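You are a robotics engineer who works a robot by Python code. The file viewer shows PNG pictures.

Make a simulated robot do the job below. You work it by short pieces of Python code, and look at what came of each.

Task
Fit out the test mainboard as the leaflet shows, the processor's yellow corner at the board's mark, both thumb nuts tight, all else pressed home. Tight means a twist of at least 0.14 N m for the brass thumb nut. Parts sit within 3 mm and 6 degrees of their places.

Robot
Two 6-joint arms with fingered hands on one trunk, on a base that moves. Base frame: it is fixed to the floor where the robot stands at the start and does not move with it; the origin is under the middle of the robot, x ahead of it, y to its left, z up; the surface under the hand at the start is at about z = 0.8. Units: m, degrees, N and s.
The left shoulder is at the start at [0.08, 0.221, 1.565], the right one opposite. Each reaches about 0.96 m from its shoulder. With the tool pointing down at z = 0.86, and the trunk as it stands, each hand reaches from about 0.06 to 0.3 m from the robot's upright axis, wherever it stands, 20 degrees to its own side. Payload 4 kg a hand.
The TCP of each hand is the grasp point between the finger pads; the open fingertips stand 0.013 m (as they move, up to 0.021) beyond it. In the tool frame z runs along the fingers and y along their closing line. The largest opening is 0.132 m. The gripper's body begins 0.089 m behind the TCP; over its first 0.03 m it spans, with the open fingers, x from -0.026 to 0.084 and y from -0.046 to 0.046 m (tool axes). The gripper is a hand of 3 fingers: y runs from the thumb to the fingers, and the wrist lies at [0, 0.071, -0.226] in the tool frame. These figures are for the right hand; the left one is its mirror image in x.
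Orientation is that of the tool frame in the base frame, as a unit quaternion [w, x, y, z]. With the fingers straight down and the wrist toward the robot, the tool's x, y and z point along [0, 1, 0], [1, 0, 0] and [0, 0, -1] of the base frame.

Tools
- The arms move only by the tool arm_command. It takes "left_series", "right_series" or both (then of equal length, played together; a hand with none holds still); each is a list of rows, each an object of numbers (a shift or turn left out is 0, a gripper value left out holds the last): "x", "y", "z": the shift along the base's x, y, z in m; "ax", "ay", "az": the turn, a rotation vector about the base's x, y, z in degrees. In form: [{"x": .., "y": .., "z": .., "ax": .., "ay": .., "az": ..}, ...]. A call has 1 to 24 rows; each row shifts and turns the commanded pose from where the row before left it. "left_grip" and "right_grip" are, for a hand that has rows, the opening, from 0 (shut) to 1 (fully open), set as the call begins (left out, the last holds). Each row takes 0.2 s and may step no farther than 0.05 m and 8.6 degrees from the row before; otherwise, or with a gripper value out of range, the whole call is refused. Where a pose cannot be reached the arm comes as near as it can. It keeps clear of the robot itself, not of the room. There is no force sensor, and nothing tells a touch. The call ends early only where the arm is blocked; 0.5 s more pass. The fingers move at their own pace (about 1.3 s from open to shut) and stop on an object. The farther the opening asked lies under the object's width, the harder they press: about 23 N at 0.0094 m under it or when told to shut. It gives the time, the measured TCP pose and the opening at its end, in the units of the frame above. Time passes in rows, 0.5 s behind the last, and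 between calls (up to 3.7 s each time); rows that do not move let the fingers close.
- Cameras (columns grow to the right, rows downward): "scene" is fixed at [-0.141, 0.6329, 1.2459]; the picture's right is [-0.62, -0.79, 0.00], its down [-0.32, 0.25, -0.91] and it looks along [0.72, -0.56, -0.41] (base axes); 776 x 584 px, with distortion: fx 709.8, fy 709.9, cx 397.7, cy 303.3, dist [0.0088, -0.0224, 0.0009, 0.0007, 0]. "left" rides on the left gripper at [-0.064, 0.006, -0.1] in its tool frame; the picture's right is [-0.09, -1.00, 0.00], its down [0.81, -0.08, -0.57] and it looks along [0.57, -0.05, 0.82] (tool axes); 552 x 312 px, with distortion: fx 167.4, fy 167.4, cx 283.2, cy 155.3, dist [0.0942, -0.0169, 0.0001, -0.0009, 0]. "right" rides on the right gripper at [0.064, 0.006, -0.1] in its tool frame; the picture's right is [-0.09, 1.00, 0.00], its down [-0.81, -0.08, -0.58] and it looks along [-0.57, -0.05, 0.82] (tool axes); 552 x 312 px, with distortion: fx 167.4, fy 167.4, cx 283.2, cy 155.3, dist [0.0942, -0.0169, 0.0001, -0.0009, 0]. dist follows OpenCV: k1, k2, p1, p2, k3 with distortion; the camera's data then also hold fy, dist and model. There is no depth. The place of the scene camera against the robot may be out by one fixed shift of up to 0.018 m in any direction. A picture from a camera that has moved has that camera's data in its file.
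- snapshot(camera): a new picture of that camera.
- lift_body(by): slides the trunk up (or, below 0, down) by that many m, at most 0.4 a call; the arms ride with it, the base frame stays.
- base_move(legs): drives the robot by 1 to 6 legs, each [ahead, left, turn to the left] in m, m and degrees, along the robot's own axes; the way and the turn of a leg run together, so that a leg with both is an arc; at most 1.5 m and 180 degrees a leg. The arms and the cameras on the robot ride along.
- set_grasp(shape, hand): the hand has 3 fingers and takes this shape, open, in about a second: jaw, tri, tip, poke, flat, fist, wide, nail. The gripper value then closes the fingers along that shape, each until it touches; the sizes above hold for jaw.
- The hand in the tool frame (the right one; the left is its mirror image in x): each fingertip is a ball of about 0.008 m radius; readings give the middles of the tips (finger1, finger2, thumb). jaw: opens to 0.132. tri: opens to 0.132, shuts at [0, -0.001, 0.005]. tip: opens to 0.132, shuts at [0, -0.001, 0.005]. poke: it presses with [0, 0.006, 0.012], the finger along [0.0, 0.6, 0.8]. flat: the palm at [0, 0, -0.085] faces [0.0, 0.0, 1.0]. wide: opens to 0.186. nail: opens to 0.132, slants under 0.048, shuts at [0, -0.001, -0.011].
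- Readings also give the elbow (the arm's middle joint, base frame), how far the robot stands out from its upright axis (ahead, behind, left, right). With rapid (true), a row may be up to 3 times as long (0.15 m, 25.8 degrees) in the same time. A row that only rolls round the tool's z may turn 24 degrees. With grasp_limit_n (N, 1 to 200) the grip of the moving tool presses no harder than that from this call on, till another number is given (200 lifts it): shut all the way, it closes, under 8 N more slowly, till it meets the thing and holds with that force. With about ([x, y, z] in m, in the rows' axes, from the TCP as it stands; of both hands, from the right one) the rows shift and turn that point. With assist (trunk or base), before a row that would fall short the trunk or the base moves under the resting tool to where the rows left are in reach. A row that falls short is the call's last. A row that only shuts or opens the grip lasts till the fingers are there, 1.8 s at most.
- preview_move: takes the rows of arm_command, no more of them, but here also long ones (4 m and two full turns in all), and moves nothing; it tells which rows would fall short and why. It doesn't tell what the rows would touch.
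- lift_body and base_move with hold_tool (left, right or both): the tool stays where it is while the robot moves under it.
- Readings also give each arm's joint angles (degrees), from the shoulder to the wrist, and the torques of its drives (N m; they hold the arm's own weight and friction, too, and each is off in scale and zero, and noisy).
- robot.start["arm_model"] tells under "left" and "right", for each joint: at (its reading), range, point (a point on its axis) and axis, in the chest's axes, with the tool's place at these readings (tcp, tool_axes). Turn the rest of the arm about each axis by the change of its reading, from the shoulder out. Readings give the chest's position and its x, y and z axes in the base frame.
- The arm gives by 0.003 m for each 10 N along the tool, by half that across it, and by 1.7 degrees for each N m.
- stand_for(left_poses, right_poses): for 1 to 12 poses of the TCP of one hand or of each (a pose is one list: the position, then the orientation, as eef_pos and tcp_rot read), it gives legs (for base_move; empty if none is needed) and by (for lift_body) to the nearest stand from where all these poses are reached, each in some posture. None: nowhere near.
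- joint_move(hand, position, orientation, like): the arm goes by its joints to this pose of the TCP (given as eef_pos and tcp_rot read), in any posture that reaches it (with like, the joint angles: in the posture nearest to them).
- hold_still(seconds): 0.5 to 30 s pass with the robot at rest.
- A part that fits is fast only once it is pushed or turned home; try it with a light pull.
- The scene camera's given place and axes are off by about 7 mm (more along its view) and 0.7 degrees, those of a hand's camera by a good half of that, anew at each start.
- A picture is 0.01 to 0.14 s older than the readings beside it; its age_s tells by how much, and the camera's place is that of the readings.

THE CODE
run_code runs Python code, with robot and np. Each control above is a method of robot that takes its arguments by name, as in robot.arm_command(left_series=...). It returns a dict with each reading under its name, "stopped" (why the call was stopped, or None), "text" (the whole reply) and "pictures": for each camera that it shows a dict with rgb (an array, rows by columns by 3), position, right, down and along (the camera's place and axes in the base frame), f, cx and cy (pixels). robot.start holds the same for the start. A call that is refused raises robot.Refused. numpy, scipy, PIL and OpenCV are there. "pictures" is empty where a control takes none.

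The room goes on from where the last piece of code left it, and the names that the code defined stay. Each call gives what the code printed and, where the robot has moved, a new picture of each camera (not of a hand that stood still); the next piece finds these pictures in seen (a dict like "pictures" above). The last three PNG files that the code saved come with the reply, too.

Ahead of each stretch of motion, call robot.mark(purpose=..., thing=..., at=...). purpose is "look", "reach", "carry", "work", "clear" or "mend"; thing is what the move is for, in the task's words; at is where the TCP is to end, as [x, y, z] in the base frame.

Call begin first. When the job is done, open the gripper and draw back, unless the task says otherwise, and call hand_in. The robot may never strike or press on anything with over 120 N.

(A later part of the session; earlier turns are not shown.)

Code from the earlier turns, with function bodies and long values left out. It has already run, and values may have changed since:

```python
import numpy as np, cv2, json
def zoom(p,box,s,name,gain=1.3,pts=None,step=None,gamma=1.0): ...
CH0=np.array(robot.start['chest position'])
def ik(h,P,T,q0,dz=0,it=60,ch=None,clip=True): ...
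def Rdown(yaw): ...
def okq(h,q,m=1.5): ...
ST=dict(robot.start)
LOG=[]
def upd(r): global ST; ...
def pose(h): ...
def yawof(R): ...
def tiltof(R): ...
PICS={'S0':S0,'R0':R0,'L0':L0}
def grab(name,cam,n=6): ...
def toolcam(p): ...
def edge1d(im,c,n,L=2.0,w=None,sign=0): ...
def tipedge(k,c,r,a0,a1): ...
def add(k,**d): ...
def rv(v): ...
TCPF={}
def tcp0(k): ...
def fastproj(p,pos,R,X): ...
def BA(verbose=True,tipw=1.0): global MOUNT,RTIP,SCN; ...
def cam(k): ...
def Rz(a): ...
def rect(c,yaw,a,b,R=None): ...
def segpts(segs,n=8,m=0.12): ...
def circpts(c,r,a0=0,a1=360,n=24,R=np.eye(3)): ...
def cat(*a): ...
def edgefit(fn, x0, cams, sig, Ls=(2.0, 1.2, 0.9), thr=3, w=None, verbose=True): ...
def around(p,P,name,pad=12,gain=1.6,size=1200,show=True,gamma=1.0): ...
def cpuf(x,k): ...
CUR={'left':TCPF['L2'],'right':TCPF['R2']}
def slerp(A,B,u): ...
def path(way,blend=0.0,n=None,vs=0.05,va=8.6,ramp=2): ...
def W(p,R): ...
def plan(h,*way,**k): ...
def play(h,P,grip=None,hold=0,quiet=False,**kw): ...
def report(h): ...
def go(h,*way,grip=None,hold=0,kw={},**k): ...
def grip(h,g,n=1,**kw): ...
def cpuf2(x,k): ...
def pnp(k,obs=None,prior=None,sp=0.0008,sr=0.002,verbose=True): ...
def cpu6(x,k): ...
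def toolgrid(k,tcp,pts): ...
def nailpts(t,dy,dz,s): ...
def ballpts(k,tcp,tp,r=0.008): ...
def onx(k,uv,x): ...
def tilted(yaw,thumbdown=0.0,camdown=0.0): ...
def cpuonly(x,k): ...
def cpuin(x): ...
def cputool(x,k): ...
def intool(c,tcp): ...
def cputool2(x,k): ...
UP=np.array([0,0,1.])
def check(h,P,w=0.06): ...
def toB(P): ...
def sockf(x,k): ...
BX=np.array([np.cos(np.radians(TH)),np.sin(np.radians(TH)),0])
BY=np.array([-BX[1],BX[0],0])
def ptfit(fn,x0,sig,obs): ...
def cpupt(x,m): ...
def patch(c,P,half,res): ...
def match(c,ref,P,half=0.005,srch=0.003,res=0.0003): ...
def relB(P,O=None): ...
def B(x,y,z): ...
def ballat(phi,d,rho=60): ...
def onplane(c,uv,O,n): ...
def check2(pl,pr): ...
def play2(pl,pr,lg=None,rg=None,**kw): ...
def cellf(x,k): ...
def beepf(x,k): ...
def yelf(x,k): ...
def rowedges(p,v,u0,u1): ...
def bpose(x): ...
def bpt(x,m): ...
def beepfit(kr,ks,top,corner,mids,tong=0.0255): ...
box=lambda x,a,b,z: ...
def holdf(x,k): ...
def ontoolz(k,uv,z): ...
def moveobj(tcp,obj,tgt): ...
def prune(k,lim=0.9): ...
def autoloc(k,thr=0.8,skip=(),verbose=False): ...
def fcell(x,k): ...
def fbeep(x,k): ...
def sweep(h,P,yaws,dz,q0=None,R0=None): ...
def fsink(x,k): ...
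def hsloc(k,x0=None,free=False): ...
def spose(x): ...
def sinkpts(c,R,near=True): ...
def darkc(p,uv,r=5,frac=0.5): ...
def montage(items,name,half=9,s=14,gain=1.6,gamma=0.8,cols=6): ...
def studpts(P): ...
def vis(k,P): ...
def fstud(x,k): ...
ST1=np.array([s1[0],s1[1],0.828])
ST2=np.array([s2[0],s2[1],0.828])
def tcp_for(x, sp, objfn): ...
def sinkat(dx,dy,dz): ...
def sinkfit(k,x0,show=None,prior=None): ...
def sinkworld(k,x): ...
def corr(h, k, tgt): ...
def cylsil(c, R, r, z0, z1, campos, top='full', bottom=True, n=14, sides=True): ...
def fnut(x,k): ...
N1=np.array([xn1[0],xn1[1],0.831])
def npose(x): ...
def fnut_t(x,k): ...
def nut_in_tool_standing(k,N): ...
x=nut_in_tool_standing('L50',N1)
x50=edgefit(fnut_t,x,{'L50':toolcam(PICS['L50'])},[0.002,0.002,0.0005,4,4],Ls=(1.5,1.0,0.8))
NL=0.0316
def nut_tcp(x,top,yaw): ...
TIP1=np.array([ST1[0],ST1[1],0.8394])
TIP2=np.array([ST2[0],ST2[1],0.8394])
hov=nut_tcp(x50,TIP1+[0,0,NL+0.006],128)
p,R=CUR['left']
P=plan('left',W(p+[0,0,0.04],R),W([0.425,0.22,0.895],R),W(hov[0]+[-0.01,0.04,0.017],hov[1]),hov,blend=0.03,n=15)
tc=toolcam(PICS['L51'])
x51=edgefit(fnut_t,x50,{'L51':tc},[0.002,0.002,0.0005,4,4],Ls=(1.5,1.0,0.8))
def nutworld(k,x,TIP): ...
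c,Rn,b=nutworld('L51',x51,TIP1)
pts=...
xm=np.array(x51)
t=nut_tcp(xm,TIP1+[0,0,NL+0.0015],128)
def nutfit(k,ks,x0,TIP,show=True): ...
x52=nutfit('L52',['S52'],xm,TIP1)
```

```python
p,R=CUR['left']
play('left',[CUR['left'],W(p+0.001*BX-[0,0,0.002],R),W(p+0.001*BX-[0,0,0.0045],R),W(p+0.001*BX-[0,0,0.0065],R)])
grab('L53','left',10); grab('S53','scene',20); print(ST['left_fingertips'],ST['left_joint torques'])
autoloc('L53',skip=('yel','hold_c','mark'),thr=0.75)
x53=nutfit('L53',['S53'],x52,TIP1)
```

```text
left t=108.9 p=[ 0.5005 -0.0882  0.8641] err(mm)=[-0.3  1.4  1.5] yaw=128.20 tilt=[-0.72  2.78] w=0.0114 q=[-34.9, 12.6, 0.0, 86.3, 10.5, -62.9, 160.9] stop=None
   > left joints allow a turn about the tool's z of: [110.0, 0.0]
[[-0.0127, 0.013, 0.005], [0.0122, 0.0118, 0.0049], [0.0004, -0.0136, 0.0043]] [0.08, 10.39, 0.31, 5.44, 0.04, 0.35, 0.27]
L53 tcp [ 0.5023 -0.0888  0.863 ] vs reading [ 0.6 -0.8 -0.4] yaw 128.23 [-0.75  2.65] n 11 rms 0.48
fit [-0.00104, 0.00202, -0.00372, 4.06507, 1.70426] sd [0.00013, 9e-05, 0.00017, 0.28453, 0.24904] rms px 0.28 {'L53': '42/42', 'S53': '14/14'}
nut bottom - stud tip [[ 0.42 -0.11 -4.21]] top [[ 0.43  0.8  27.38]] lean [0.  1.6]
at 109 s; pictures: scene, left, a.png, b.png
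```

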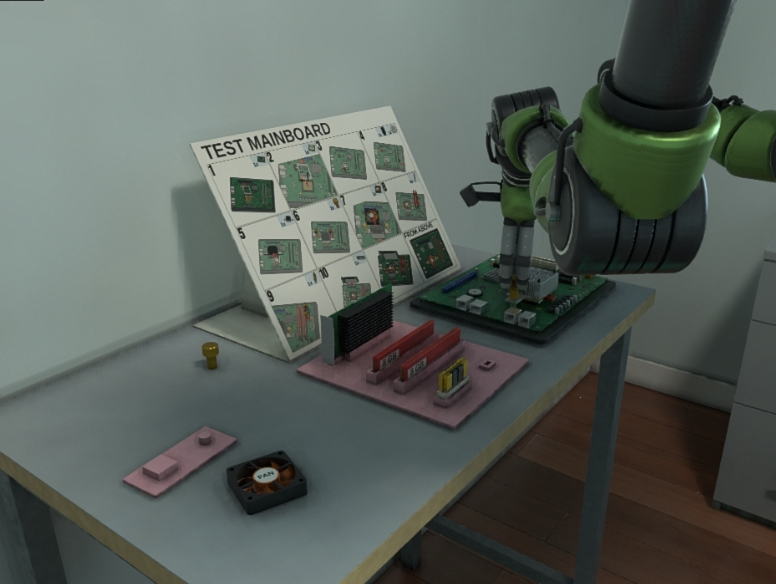

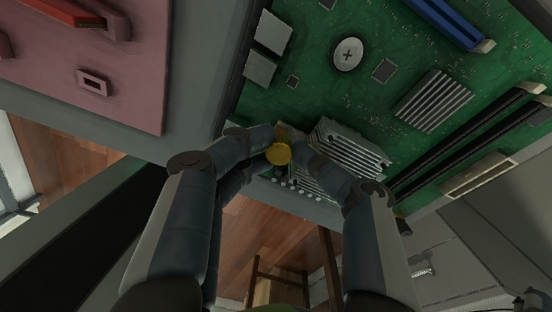

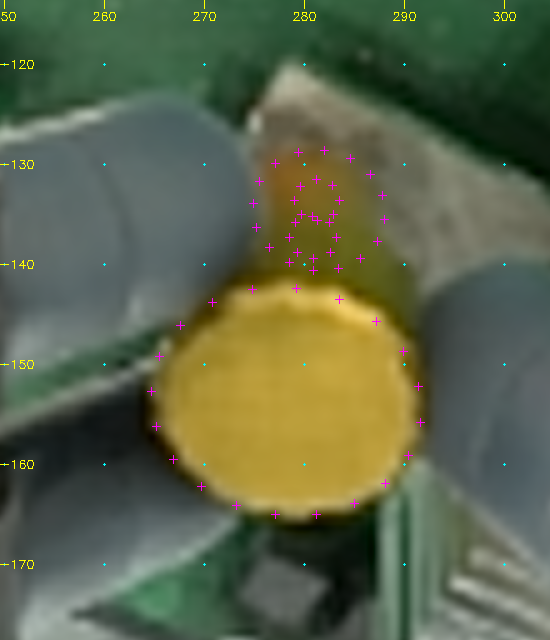

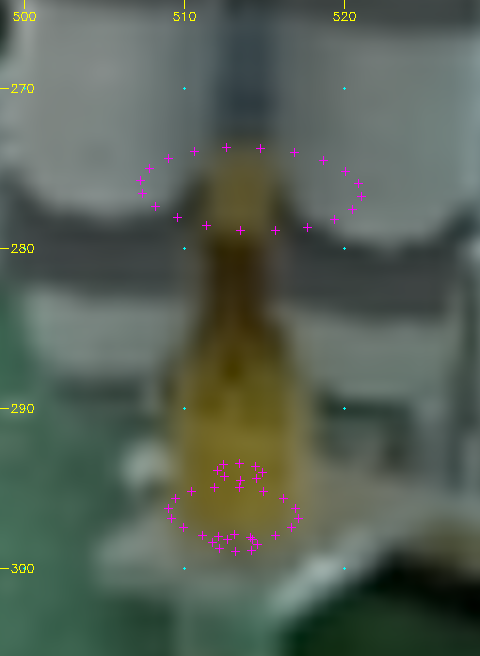

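```python
def stroke(start,axis,angs,dzs,shift=None):
    p,R=start; out=[start]; n=len(angs)
    for i,(a,dz) in enumerate(zip(angs,dzs)):
        A=Rz(a); s=np.zeros(3) if shift is None else np.array(shift)*(i+1)/n
        out.append((axis+A@(p-axis)+[0,0,dz]+s,A@R))
    return out
OFFL=np.array([0.0014,0.0006,0.0])   # true minus commanded
ax=TIP1-OFFL; ax[2]=CUR['left'][0][2]
angs=-np.cumsum([4.5]+[8.4]*11+[4.5]); dzs=[0]*7+list(-np.linspace(0.0005,0.003,6))
P=stroke(CUR['left'],ax,angs,dzs); check('left',P)
robot.mark(purpose='work',thing='screw the first thumb nut on',at=P[-1][0].tolist())
play('left',P,grasp_limit_n=12)
grab('L54','left',10); grab('S54','scene',20); print(ST['left_fingertips'],ST['left_joint torques'])
autoloc('L54',skip=('yel','hold_c','mark'),thr=0.75)
x54=nutfit('L54',['S54'],x53,TIP1)
```

```text
rows 13 max [0.001 8.4  ] leaf (np.float64(0.12), np.float64(0.233))
every row is in reach
left t=112.0 p=[ 0.4996 -0.088   0.8629] err(mm)=[0.7 0.4 3.3] yaw=26.69 tilt=[2.99 0.04] w=0.0106 q=[-30.5, 26.5, 0.0, 65.8, 33.4, -110.2, 63.5] stop=None
   > left joints allow a turn about the tool's z of: [10.0, -110.0]
[[-0.0118, 0.0114, 0.0048], [0.0124, 0.0108, 0.0054], [0.0004, -0.0136, 0.0043]] [1.15, 13.13, 0.47, 3.81, -0.34, 0.54, 0.12]
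L54 tcp [ 0.5001 -0.088   0.8623] vs reading [ 0.1  0.4 -0.4] yaw 26.61 [2.82 0.13] n 10 rms 0.41
fit [-0.00101, 0.00172, -0.00385, 3.02055, 1.03751] sd [0.00012, 8e-05, 0.00016, 0.26502, 0.24711] rms px 0.26 {'L54': '42/42', 'S54': '14/14'}
nut bottom - stud tip [[-0.24 -0.65 -4.74]] top [[-0.01 -0.54 26.86]] lean [0.4 0.2]
at 112 s; pictures: scene, left, a.png, b.png
```

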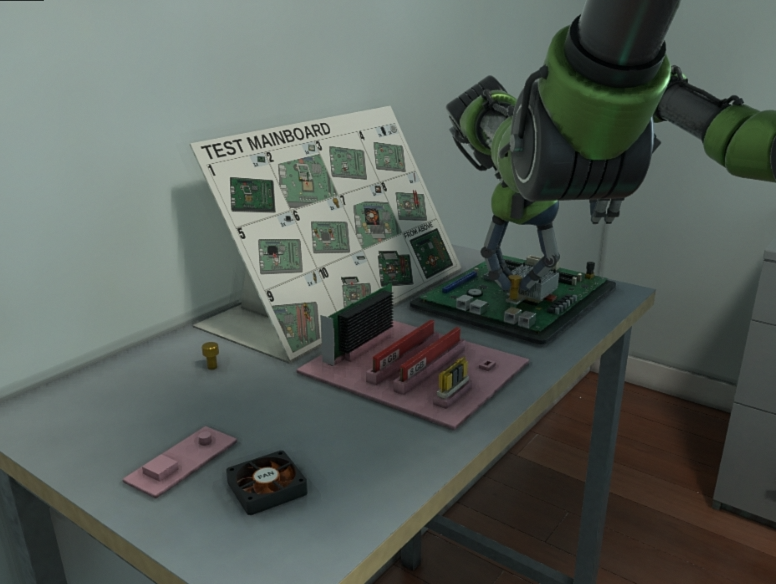

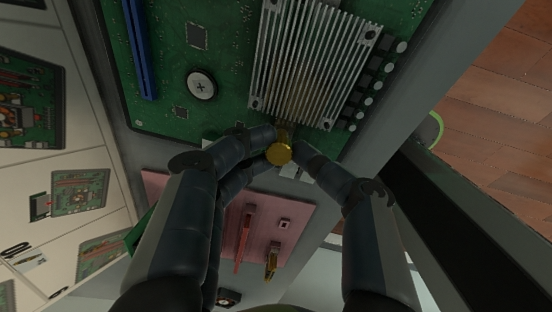

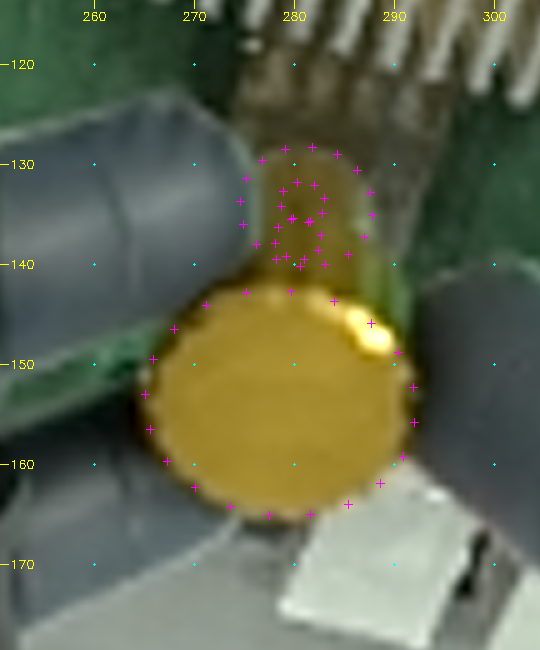

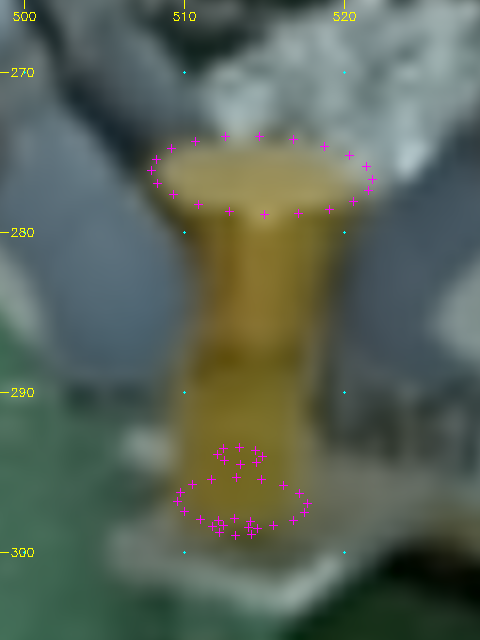

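```python
p,R=CUR['left']; z=R[:,2]
def tryrows(rows,**k):
    try: print(robot.preview_move(left_series=rows,**k)['text'].split('\n')[0])
    except Exception as e: print('ERR',e)
v=-z*20
tryrows([dict(ax=v[0],ay=v[1],az=v[2])]*5)
print(robot.preview_move.__doc__, robot.arm_command.__doc__)
for l in LOG[-12:]: print(l['time'],l['left_joint angles'][6],l['left_joint torques'])
zoom(cam('S54'),(498,268,530,308),26,'a.png',gain=1.8,gamma=0.8)
zoom(cam('S53'),(498,268,530,308),26,'b.png',gain=1.8,gamma=0.8)
```

```text
every row is in reach
None None
91.4 49.2 [0.37, 16.82, 0.12, 3.95, 0.2, 0.36, 0.21]
92.1 48.8 [0.53, 13.59, 0.32, 3.0, 0.05, 0.47, 0.19]
97.6 110.3 [-0.08, 2.58, 0.03, 5.71, 0.43, 0.49, 0.2]
98.5 110.3 [0.55, 2.99, 0.19, 6.27, 0.4, 0.44, 0.19]
100.2 108.0 [0.57, 2.67, 0.1, 5.99, 0.42, 0.44, 0.19]
101.1 108.2 [0.54, 3.2, 0.07, 5.98, 0.43, 0.39, 0.32]
101.7 108.0 [0.35, 2.45, 0.13, 5.81, 0.41, 0.45, 0.24]
102.7 107.9 [0.77, 2.78, 0.58, 6.05, 0.41, 0.38, 0.22]
107.0 160.4 [0.54, 10.85, 0.05, 6.7, 0.12, 0.69, 0.25]
107.7 161.2 [0.29, 10.83, 0.2, 6.14, -0.01, 0.85, 0.33]
108.9 160.9 [0.08, 10.39, 0.31, 5.44, 0.04, 0.35, 0.27]
112.0 63.5 [1.15, 13.13, 0.47, 3.81, -0.34, 0.54, 0.12]
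at 112 s; pictures: scene, a.png, b.png
```

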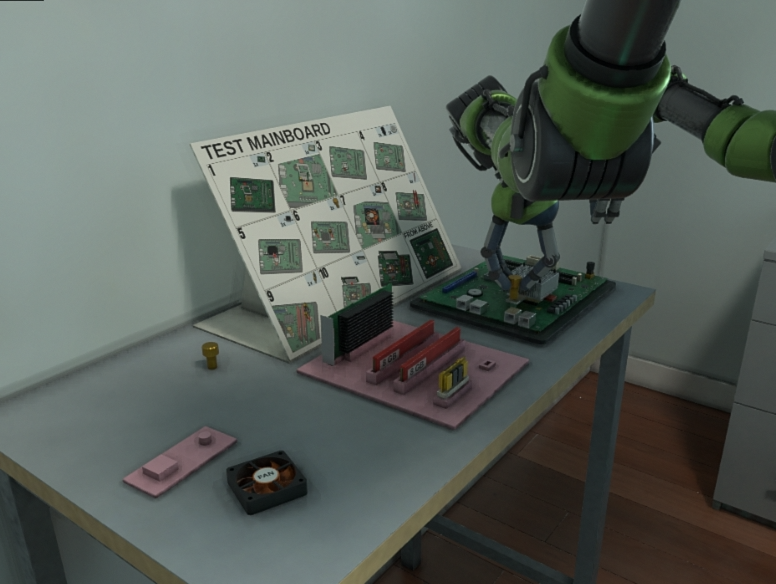

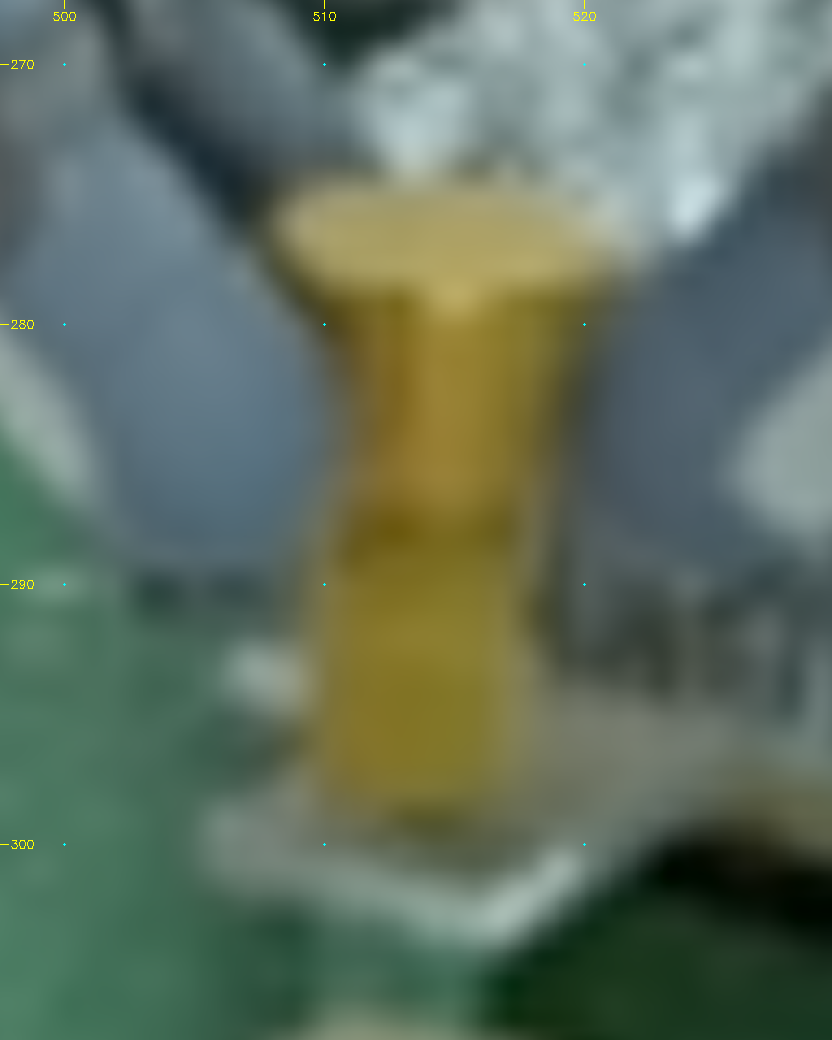

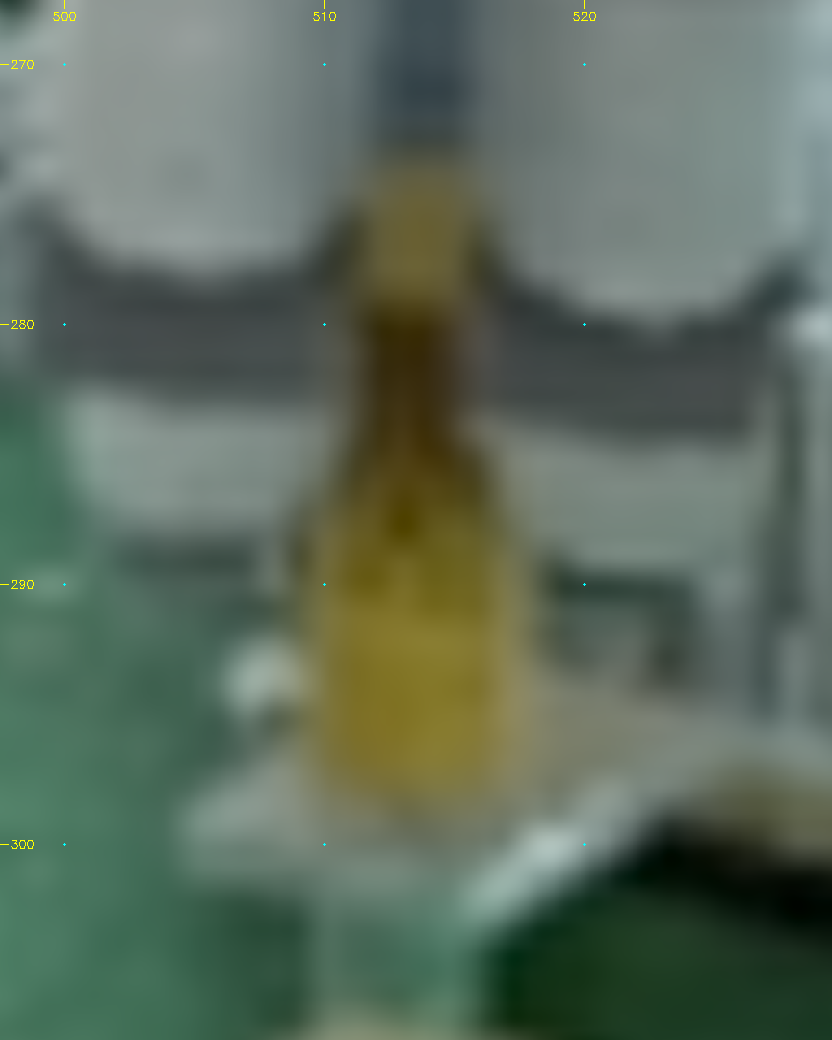

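```python
OFFL=np.array([0.0013,0.0005,0.0012]); NAX=np.array([-0.0006,0.0018,0.0])
def nutgrip(TIP,zt,yaw,dz=0.0,off=None):
    R=Rdown(yaw); return (np.array([TIP[0],TIP[1],zt+0.0005+dz])-(OFFL if off is None else off)-R@NAX,R)
def playfast(h,P,**k):
    try: return play(h,P,**k)
    except robot.Refused as e:
        print('refused:',e); return play(h,P,rapid=True,**k)
def back(TIP,zt,y1,first=None,lift=0.0015,dz=0.0):
    y0=yawof(CUR['left'][1]); y0=y0-360 if y0>250 else y0
    n=int(np.ceil((y1-y0)/23)); ys=np.linspace(y0,y1,n+1)[1:]
    P=[CUR['left'],CUR['left']]+([first] if first is not None else [])+[nutgrip(TIP,zt,y,dz+(lift if i<n-1 else 0)) for i,y in enumerate(ys)]
    return P
zt=0.8663
y0=yawof(CUR['left'][1])
P=back(TIP1,zt,130,first=nutgrip(TIP1,zt,y0,0.001)); check('left',P)
robot.mark(purpose='work',thing='screw the first thumb nut on',at=P[-1][0].tolist())
playfast('left',P,grip=0.021/0.132)
grab('L55','left',10); grab('S55','scene',20); print(ST['left_fingertips'],ST['left_joint torques'])
autoloc('L55',skip=('yel','hold_c','mark'),thr=0.75)
def nutx0(k,TIP,zt):
    P,R=TCPF[k]; up=R.T@UP; return list(R.T@(np.array([TIP[0],TIP[1],zt])-P))+[np.degrees(np.arcsin(up[1])),-np.degrees(np.arcsin(up[0]))]
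x55=nutfit('L55',['S55'],nutx0('L55',TIP1,zt),TIP1)
```

```text
rows 7 max [ 0.007 20.692] leaf (np.float64(0.122), np.float64(0.221))
every row is in reach
left t=114.7 p=[ 0.5031 -0.0892  0.867 ] err(mm)=[2.  0.7 1.4] yaw=129.88 tilt=[ 0.26 -0.39] w=0.0204 q=[-34.0, 10.9, 0.0, 88.5, 11.9, -60.5, 161.7] stop=None
   > left joints allow a turn about the tool's z of: [110.0, 0.0]
[[-0.0118, 0.0188, 0.0049], [0.012, 0.0179, 0.0052], [0.0007, -0.0166, 0.0043]] [0.07, 10.72, 0.39, 6.71, 0.14, 1.1, 0.34]
L55 tcp [ 0.5027 -0.0883  0.8664] vs reading [ 0.2  0.4 -0.4] yaw 129.87 [ 0.26 -0.55] n 12 rms 0.41
fit [-0.00026, 0.00169, -6e-05, 0.20386, 0.0074] sd [0.00014, 9e-05, 0.00019, 0.29757, 0.24136] rms px 0.29 {'L55': '42/42', 'S55': '14/14'}
nut bottom - stud tip [[ 0.41  0.27 -4.59]] top [[ 0.31  0.71 27.01]] lean [-0.2  0.8]
at 115 s; pictures: scene, left, a.png, b.png
```

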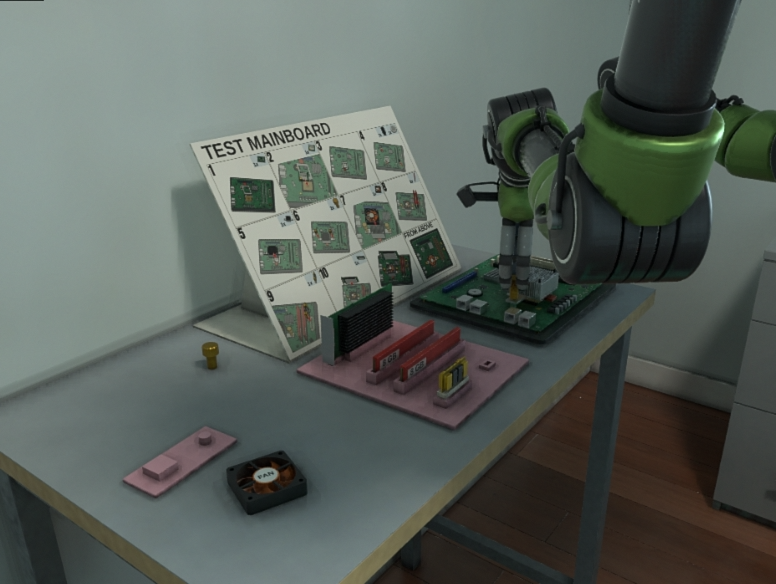

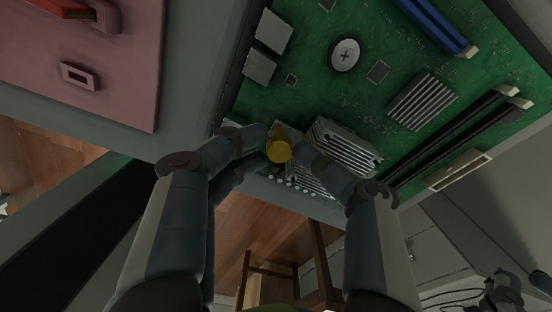

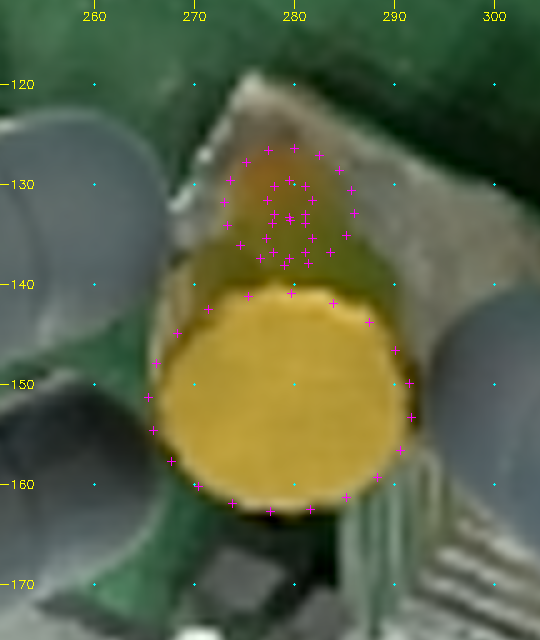

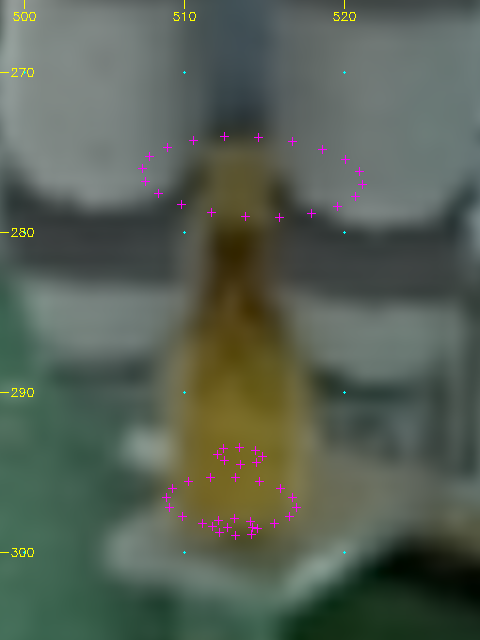

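```python
def turn(TIP,zt,y1,press=0.002,n=6,lead=1):
    y0=yawof(CUR['left'][1]); w=np.r_[0.7,np.ones(n-2),0.7]; s=np.cumsum(w)/w.sum()
    return [CUR['left']]*(1+lead)+[nutgrip(TIP,zt,y0+(y1-y0)*u,-press*u) for u in s]
def nutlook(i,TIP,zt,show=True):
    k='L%d'%i; s='S%d'%i; grab(k,'left',10); grab(s,'scene',16); print(ST['left_fingertips'],ST['left_joint torques'])
    autoloc(k,skip=('yel','hold_c','mark'),thr=0.75); return nutfit(k,[s],nutx0(k,TIP,zt),TIP,show)
P=turn(TIP1,zt,24); check('left',P)
play('left',P,grip=0.0,grasp_limit_n=12)
x=nutlook(56,TIP1,zt-0.0004)
```

```text
rows 7 max [ 0.001 19.63 ] leaf (np.float64(0.121), np.float64(0.22))
every row is in reach
left t=117.3 p=[ 0.5    -0.089   0.8653] err(mm)=[ 1.4 -0.7  1.7] yaw=24.34 tilt=[-0.22 -0.13] w=0.0121 q=[-29.9, 29.0, 0.0, 61.8, 34.7, -112.7, 61.5] stop=None
   > left joints allow a turn about the tool's z of: [0.0, -110.0]
[[-0.0127, 0.0129, 0.0032], [0.0116, 0.0131, 0.0043], [0.0008, -0.0146, 0.0045]] [3.02, 14.44, 0.11, 4.73, -0.85, 0.08, 0.33]
L56 tcp [ 0.5    -0.0886  0.8646] vs reading [ 0.   0.5 -0.7] yaw 24.24 [-0.38 -0.13] n 9 rms 0.34
fit [-0.00043, 0.00176, -0.00143, -0.79933, -0.8692] sd [0.00013, 8e-05, 0.00017, 0.25368, 0.24041] rms px 0.26 {'L56': '42/42', 'S56': '14/14'}
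nut bottom - stud tip [[ 0.12 -1.06 -4.97]] top [[-0.16 -0.64 26.62]] lean [-0.5  0.8]
at 117 s; pictures: scene, left, a.png, b.png
```

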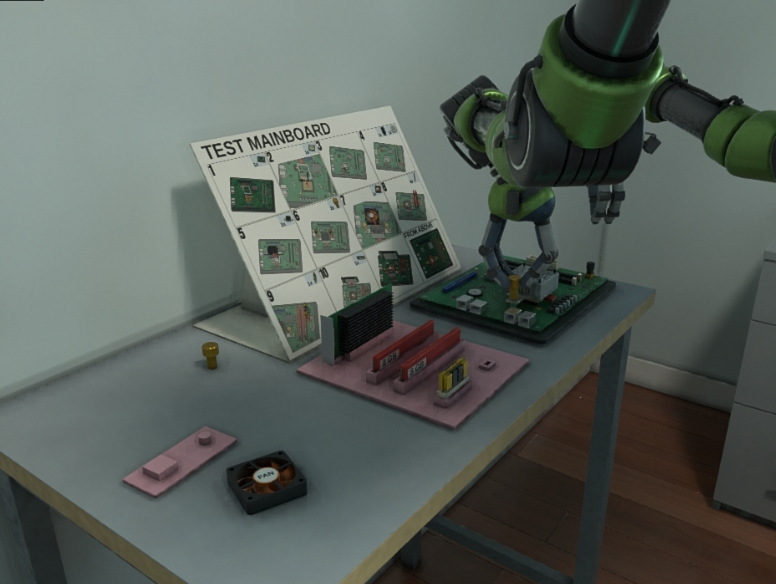

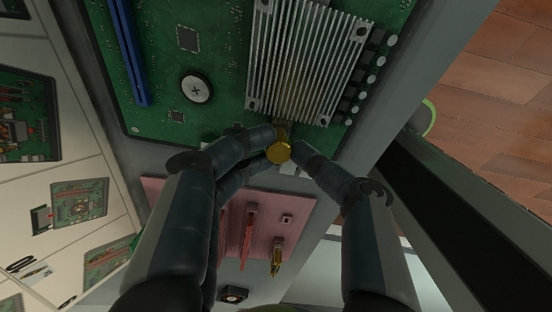

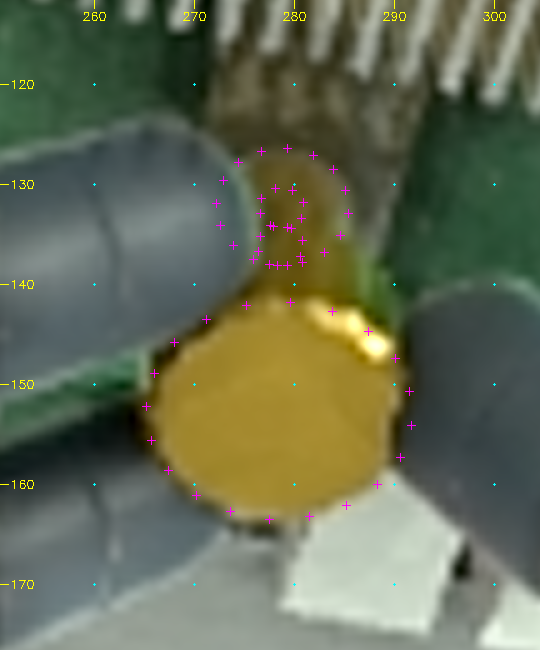

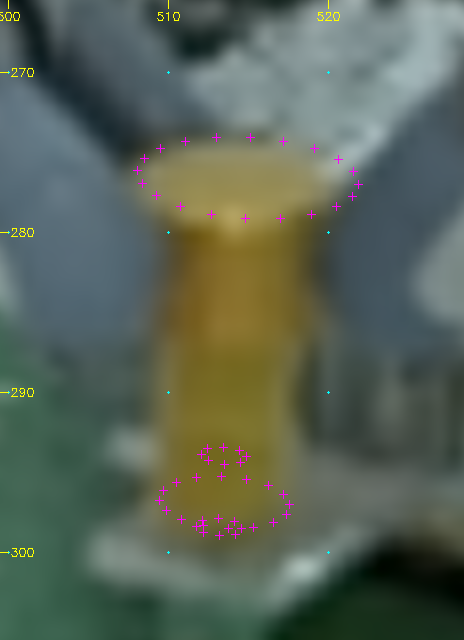

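```python
def yawrange(h,P,dz,q0,y0,ch=None):
    out=[]
    for sgn in (1,-1):
        q=np.array(q0,float); y=y0; last=None
        q,e=ik(h,P,Rdown(y),q,dz,it=80,clip=False,ch=ch)
        while abs(y-y0)<360:
            q2,e=ik(h,P,Rdown(y),q,dz,it=40,clip=False,ch=ch)
            if e>1e-3 or not okq(h,q2,1.5) or q2[3]<22: break
            last=(y,q2.round(0)[[3,5,6]].tolist()); q=q2; y+=sgn*3
        out.append(last)
    return out
q0=[-33,20,0,75,35,-80,110]
for nm,T in (('L',TIP1),('R',TIP2)):
    for dz in (0.03,0,-0.03,-0.06,-0.09,-0.13,-0.17,-0.21):
        print(nm,dz,yawrange('left',T+[0,0,0.026],dz,q0,90))
print(ST['chest position'],CH0)
```

```text
L 0.03 [(138, [52.0, -30.0, 167.0]), (69, [25.0, -62.0, 73.0])]
L 0 [(138, [61.0, -36.0, 169.0]), (45, [24.0, -78.0, 59.0])]
L -0.03 [(138, [69.0, -42.0, 170.0]), (21, [22.0, -91.0, 44.0])]
L -0.06 [(135, [75.0, -48.0, 166.0]), (-9, [22.0, -103.0, 23.0])]
L -0.09 [(135, [81.0, -53.0, 167.0]), (-6, [40.0, -113.0, 29.0])]
L -0.13 [(135, [88.0, -60.0, 168.0]), (21, [59.0, -113.0, 58.0])]
L -0.17 [(135, [94.0, -66.0, 169.0]), (36, [71.0, -112.0, 76.0])]
L -0.21 [(135, [99.0, -72.0, 170.0]), (45, [80.0, -112.0, 88.0])]
R 0.03 [None, None]
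R 0 [None, None]
R -0.03 [(132, [41.0, -32.0, 169.0]), (90, [24.0, -47.0, 101.0])]
R -0.06 [(132, [52.0, -40.0, 170.0]), (69, [23.0, -63.0, 85.0])]
R -0.09 [(129, [59.0, -46.0, 166.0]), (54, [26.0, -76.0, 77.0])]
R -0.13 [(129, [67.0, -53.0, 168.0]), (33, [24.0, -90.0, 64.0])]
R -0.17 [(129, [74.0, -60.0, 169.0]), (15, [25.0, -103.0, 52.0])]
R -0.21 [(129, [80.0, -66.0, 170.0]), (9, [36.0, -113.0, 52.0])]
[0.003, -0.0021, 1.4355] [0.0057 0.001  1.5659]
at 117 s; pictures: none, as the robot has not moved
```

```python
zt=0.8660
P=back(TIP1,zt,134); check('left',P)
play('left',P,grip=0.024/0.132)
pb=pose('left')[0]; pr_=pose('right')[0]
r=upd(robot.lift_body(by=0.048,hold_tool='both')); report('left'); report('right'); print(ST['chest position'])
DZ=ST['chest position'][2]-CH0[2]
x=nutlook(57,TIP1,zt)
```

```text
rows 6 max [ 0.003 22.   ] leaf (np.float64(0.122), np.float64(0.221))
every row is in reach
Traceback (most recent call last):
  File "code112", line 4, in <module>
    play('left',P,grip=0.024/0.132)
    ~~~~^^^^^^^^^^^^^^^^^^^^^^^^^^^
  File "code18", line 22, in play
    r=upd(robot.arm_command(**a,**kw)); CUR[h]=P[-1]
          ~~~~~~~~~~~~~~~~~^^^^^^^^^^
Refused: row 2 steps farther than a row can; nothing moved
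at 117 s; pictures: scene
```

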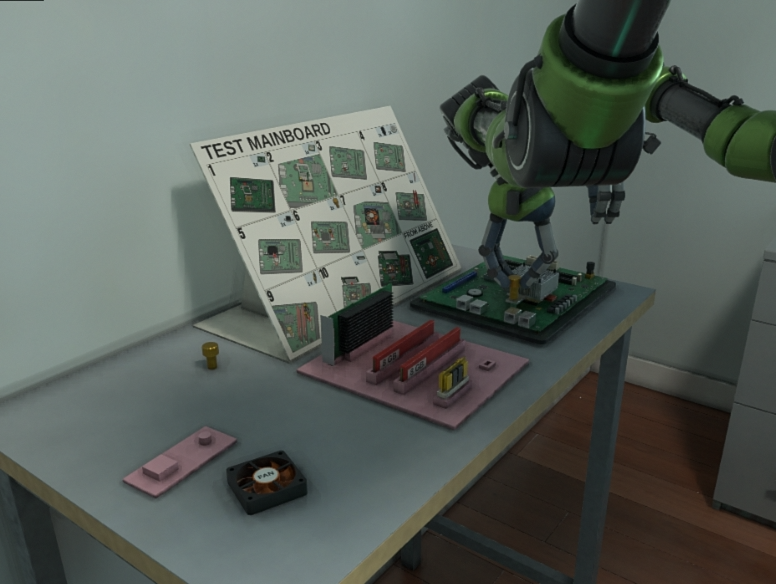

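```python
def back(TIP,zt,y1,lift=0.0012,dz=0.0):
    y0=yawof(CUR['left'][1]); y0=y0-360 if y0>250 else y0
    n=int(np.ceil((y1-y0)/23.5)); ys=np.linspace(y0,y1,n+1)[1:]
    return [CUR['left'],nutgrip(TIP,zt,y0,dz+lift*0.6)]+[nutgrip(TIP,zt,y,dz+(lift if i<n-1 else 0)) for i,y in enumerate(ys)]
def turn(TIP,zt,y1,press=0.002,n=None,lead=1,dz=0.0):
    y0=yawof(CUR['left'][1]); y0=y0-360 if y0>250 else y0
    n=n or int(np.ceil(abs(y1-y0)/21+0.6)); w=np.r_[0.7,np.ones(n-2),0.7]; s=np.cumsum(w)/w.sum()
    return [CUR['left']]*(1+lead)+[nutgrip(TIP,zt,y0+(y1-y0)*u,dz-press*u) for u in s]
P=back(TIP1,zt,134); check('left',P)
play('left',P,grip=0.024/0.132)
r=upd(robot.lift_body(by=0.048,hold_tool='both')); report('left'); report('right'); print(ST['chest position'])
DZ=ST['chest position'][2]-CH0[2]
x=nutlook(57,TIP1,zt)
```

```text
rows 6 max [ 0.002 22.   ] leaf (np.float64(0.122), np.float64(0.221))
every row is in reach
left t=119.0 p=[ 0.5034 -0.0891  0.8668] err(mm)=[2.1 0.7 1.5] yaw=134.05 tilt=[ 0.32 -0.49] w=0.0224 q=[-34.7, 10.8, 0.0, 88.7, 8.5, -59.8, 167.3] stop=None
   > left joints allow a turn about the tool's z of: [110.0, 0.0]
left t=120.5 p=[ 0.5022 -0.0874  0.8677] err(mm)=[0.9 2.4 2.4] yaw=134.20 tilt=[ 0.43 -0.44] w=0.0222 q=[-34.7, 10.8, 0.0, 80.9, 9.1, -51.9, 165.9] stop=None
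right t=120.5 p=[ 0.5736 -0.365   0.8949] err(mm)=[-0.3  0.6 -0. ] yaw=145.69 tilt=[0. 0.] w=0.0174 q=[13.5, 9.8, 0.0, 87.0, -15.4, -59.5, -155.9] stop=None
[0.0025, 0.0002, 1.4814]
[[-0.0123, 0.0177, 0.0047], [0.012, 0.0185, 0.0047], [-0.0007, -0.0201, 0.0037]] [-0.75, 10.68, 0.19, 6.03, 0.52, 1.3, 0.41]
L57 tcp [ 0.5027 -0.0882  0.8667] vs reading [ 0.1 -0.2 -1.4] yaw 134.12 [ 0.44 -0.74] n 15 rms 0.41
fit [-0.00047, 0.00118, 0.00082, -0.3113, 0.97109] sd [0.00013, 8e-05, 0.00018, 0.25072, 0.22873] rms px 0.23 {'L57': '42/42', 'S57': '14/14'}
nut bottom - stud tip [[ 0.15 -0.12 -5.15]] top [[ 0.57  0.44 26.44]] lean [0.8 1. ]
at 121 s; pictures: scene, left, a.png, b.png
```

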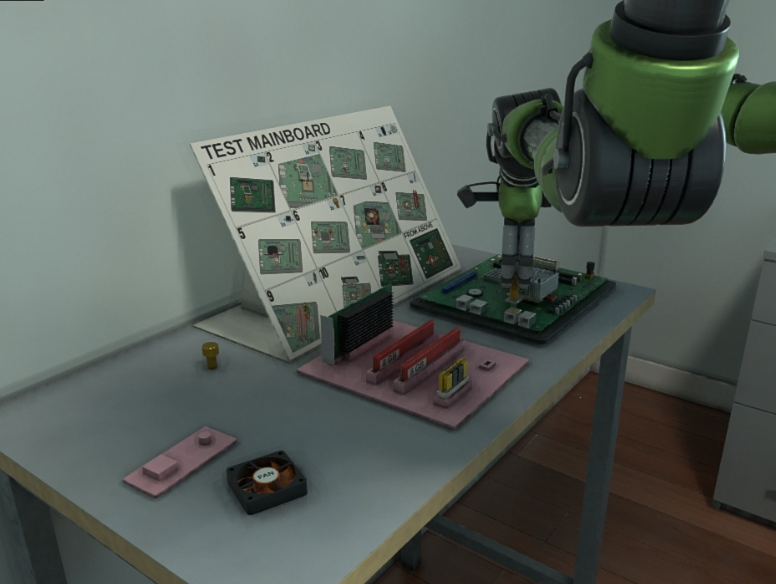

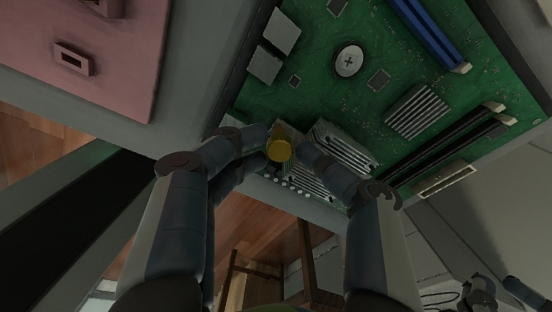

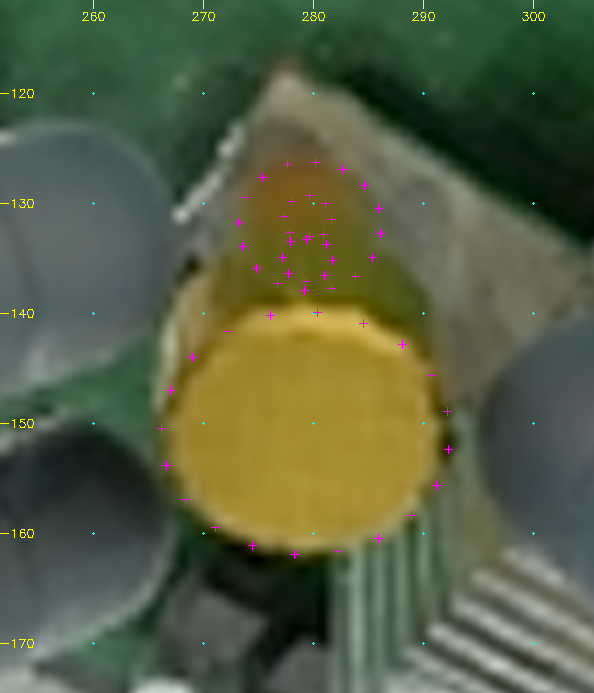

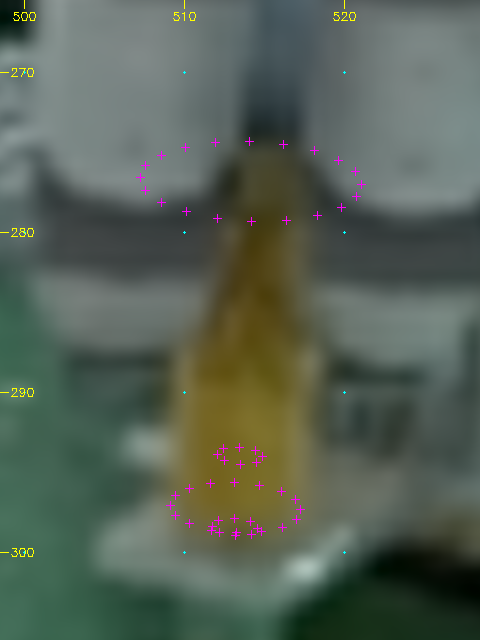

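```python
zt=0.8658
OFFL=np.array([0.0015,0.0005,0.0018])
P=turn(TIP1,zt,-4,press=0.0015); P[1]=nutgrip(TIP1,zt,134); P.insert(2,P[1]); check('left',P)
play('left',P,grip=0.0,grasp_limit_n=12)
x=nutlook(58,TIP1,zt-0.0005)
```

```text
rows 10 max [ 0.001 18.649] leaf (np.float64(0.121), np.float64(0.22))
every row is in reach
left t=123.8 p=[ 0.4993 -0.0864  0.8639] err(mm)=[0.8 1.  0.9] yaw=356.27 tilt=[-0.25 -0.07] w=0.0138 q=[-32.5, 36.5, 0.0, 40.8, 19.7, -112.5, 30.6] stop=None
   > left joints allow a turn about the tool's z of: [200.0, -140.0]
[[-0.011, 0.0125, 0.0044], [0.0116, 0.0125, 0.0037], [-0.0003, -0.0145, 0.0026]] [-0.31, 16.48, 0.11, 5.41, 0.33, 0.28, 0.05]
L58 tcp [ 0.4987 -0.0872  0.8645] vs reading [ 0.1 -0.3  0.3] yaw 356.22 [-0.35 -0.02] n 5 rms 0.49
fit [-0.00053, 0.00202, -0.00086, -1.32128, -0.47325] sd [0.00012, 9e-05, 0.00016, 0.2869, 0.25172] rms px 0.31 {'L58': '42/42', 'S58': '14/14'}
nut bottom - stud tip [[-0.64 -0.36 -5.61]] top [[-1.05  0.08 25.99]] lean [-0.8  0.8]
at 124 s; pictures: scene, left, a.png, b.png
```

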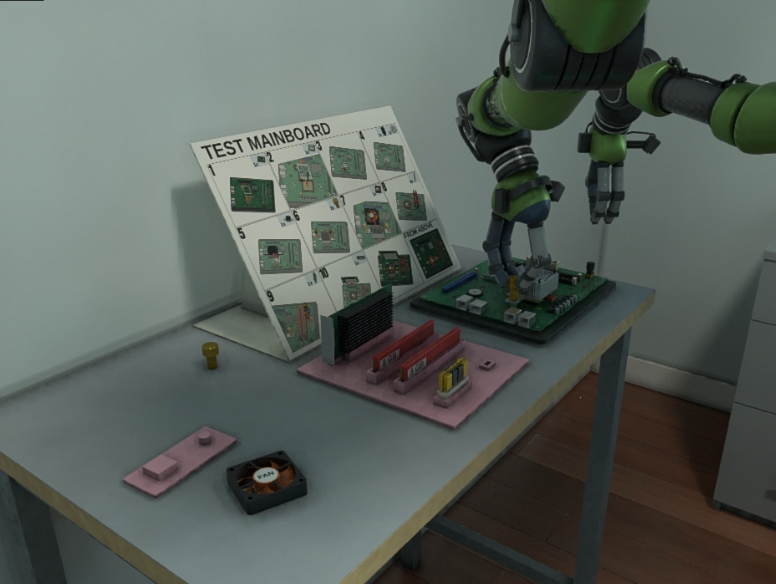

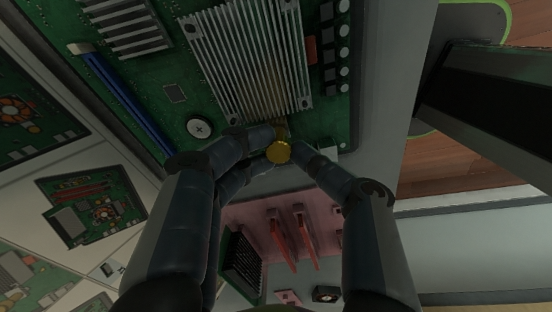

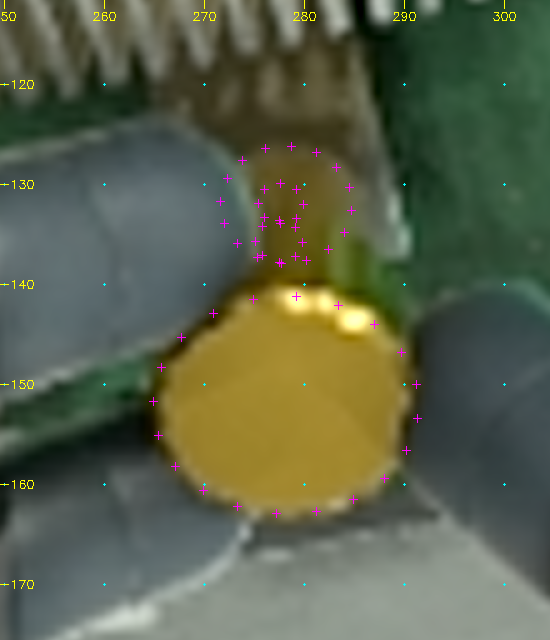

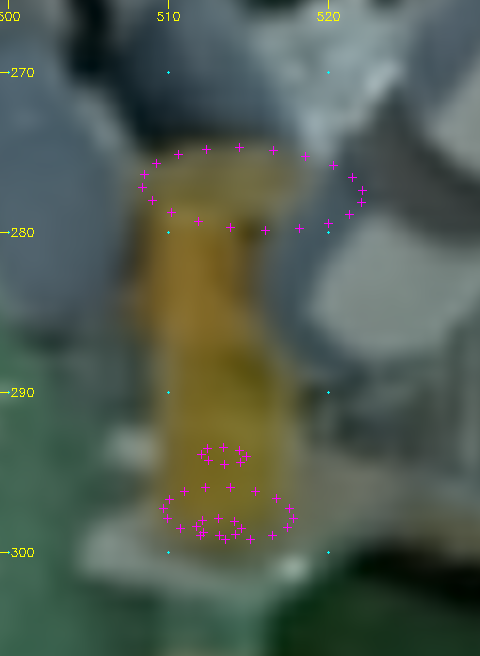

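```python
DZ=ST['chest position'][2]-CH0[2]; print(DZ)
sweep('left',TIP1+[0,0,0.026],range(-4,-215,-15),DZ)
zt=0.8654
P=turn(TIP1,zt,-190,press=0.001,lead=0,dz=-0.0012); check('left',P); print([round(float(p[2]),4) for p,R in P])
```

```text
-0.08360000000000012
-4 [ -33.   38.    0.   38.   19. -111.   30.] 0.0000 True
-19 [ -34.   40.    0.   34.   11. -113.   16.] 0.0000 True
-34 [ -36.   41.    0.   32.    1. -113.    2.] 0.0000 True
-49 [ -38.   41.    0.   33.   -8. -113.  -12.] 0.0000 True
-64 [ -39.   39.    0.   37.  -17. -112.  -26.] 0.0000 True
-79 [ -41.   36.    0.   42.  -25. -109.  -40.] 0.0000 True
-94 [ -42.   32.    0.   48.  -32. -105.  -53.] 0.0000 True
-109 [ -43.   29.    0.   54.  -36. -100.  -66.] 0.0000 True
-124 [-44.  25.   0.  60. -39. -93. -79.] 0.0000 True
-139 [-44.  21.   0.  66. -40. -84. -92.] 0.0000 True
-154 [ -44.   18.    0.   70.  -38.  -76. -105.] 0.0000 True
-169 [ -42.   15.    0.   74.  -34.  -67. -119.] 0.0000 True
-184 [ -41.   13.    0.   77.  -27.  -60. -136.] 0.0000 True
-199 [ -39.   12.    0.   79.  -16.  -54. -155.] 0.0000 True
-214 [ -37.   11.    0.   80.   -2.  -51. -177.] 0.0000 False
rows 10 max [ 0.001 19.787] leaf (np.float64(0.117), np.float64(0.22))
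every row is in reach
[0.863, 0.8628, 0.8627, 0.8626, 0.8625, 0.8624, 0.8623, 0.8622, 0.8621, 0.862, 0.8619]
at 124 s; pictures: scene
```

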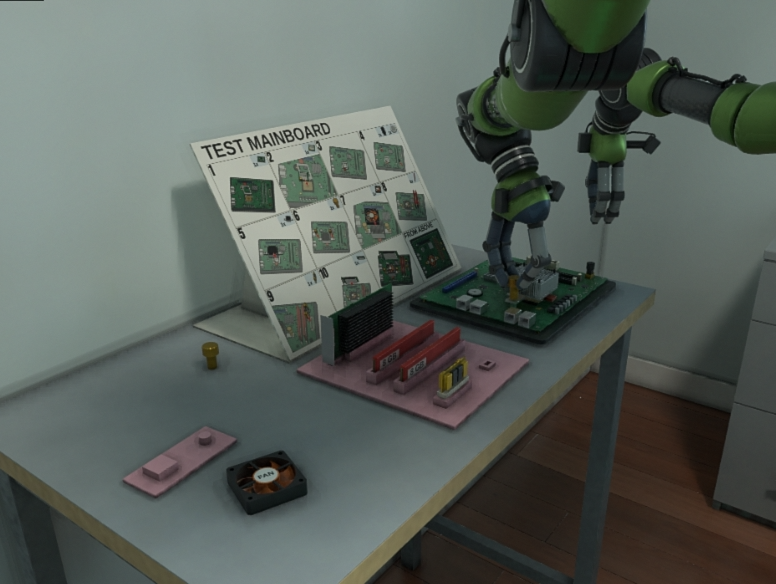

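```python
LYAW=-4
def back(TIP,zt,y1,lift=0.0012,dz=0.0):
    y0=LYAW; n=int(np.ceil((y1-y0)/23.5)); ys=np.linspace(y0,y1,n+1)[1:]
    return [CUR['left'],nutgrip(TIP,zt,y0,dz+lift*0.6)]+[nutgrip(TIP,zt,y,dz+(lift if i<n-1 else 0)) for i,y in enumerate(ys)]
def turn(TIP,zt,y1,press=0.002,n=None,lead=1,dz=0.0,step=21):
    y0=LYAW; n=n or int(np.ceil(abs(y1-y0)/step+0.6)); w=np.r_[0.7,np.ones(n-2),0.7]; s=np.cumsum(w)/w.sum()
    return [CUR['left']]*(1+lead)+[nutgrip(TIP,zt,y0+(y1-y0)*u,dz-press*u) for u in s]
P=turn(TIP1,zt,-200,press=0.0008,lead=0,dz=-0.001); check('left',P)
play('left',P); LYAW=-200
x=nutlook(59,TIP1,zt-0.0007)
```

```text
rows 10 max [ 0.001 20.851] leaf (np.float64(0.117), np.float64(0.22))
every row is in reach
left t=126.3 p=[ 0.5041 -0.0889  0.8644] err(mm)=[2.4 0.4 2.1] yaw=160.05 tilt=[0.19 0.13] w=0.0138 q=[-38.8, 11.5, 0.0, 79.5, -15.4, -53.3, -156.1] stop=None
   > left joints allow a turn about the tool's z of: [10.0, -330.0]
[[-0.011, 0.0125, 0.0044], [0.012, 0.0108, 0.0035], [-0.0003, -0.0145, 0.0026]] [0.83, 8.35, 0.33, 4.92, -0.07, 0.2, 0.23]
L59 tcp [ 0.5033 -0.0888  0.8635] vs reading [-0.2  0.  -0.9] yaw 160.14 [ 0.14 -0.19] n 17 rms 0.45
fit [-0.00097, 0.00193, -0.00136, 0.16203, 0.14841] sd [0.00014, 7e-05, 0.00019, 0.30416, 0.26857] rms px 0.27 {'L59': '42/42', 'S59': '14/14'}
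nut bottom - stud tip [[ 0.28  0.08 -6.13]] top [[ 0.21  0.33 25.47]] lean [-0.1  0.4]
at 126 s; pictures: scene, left, a.png, b.png
```

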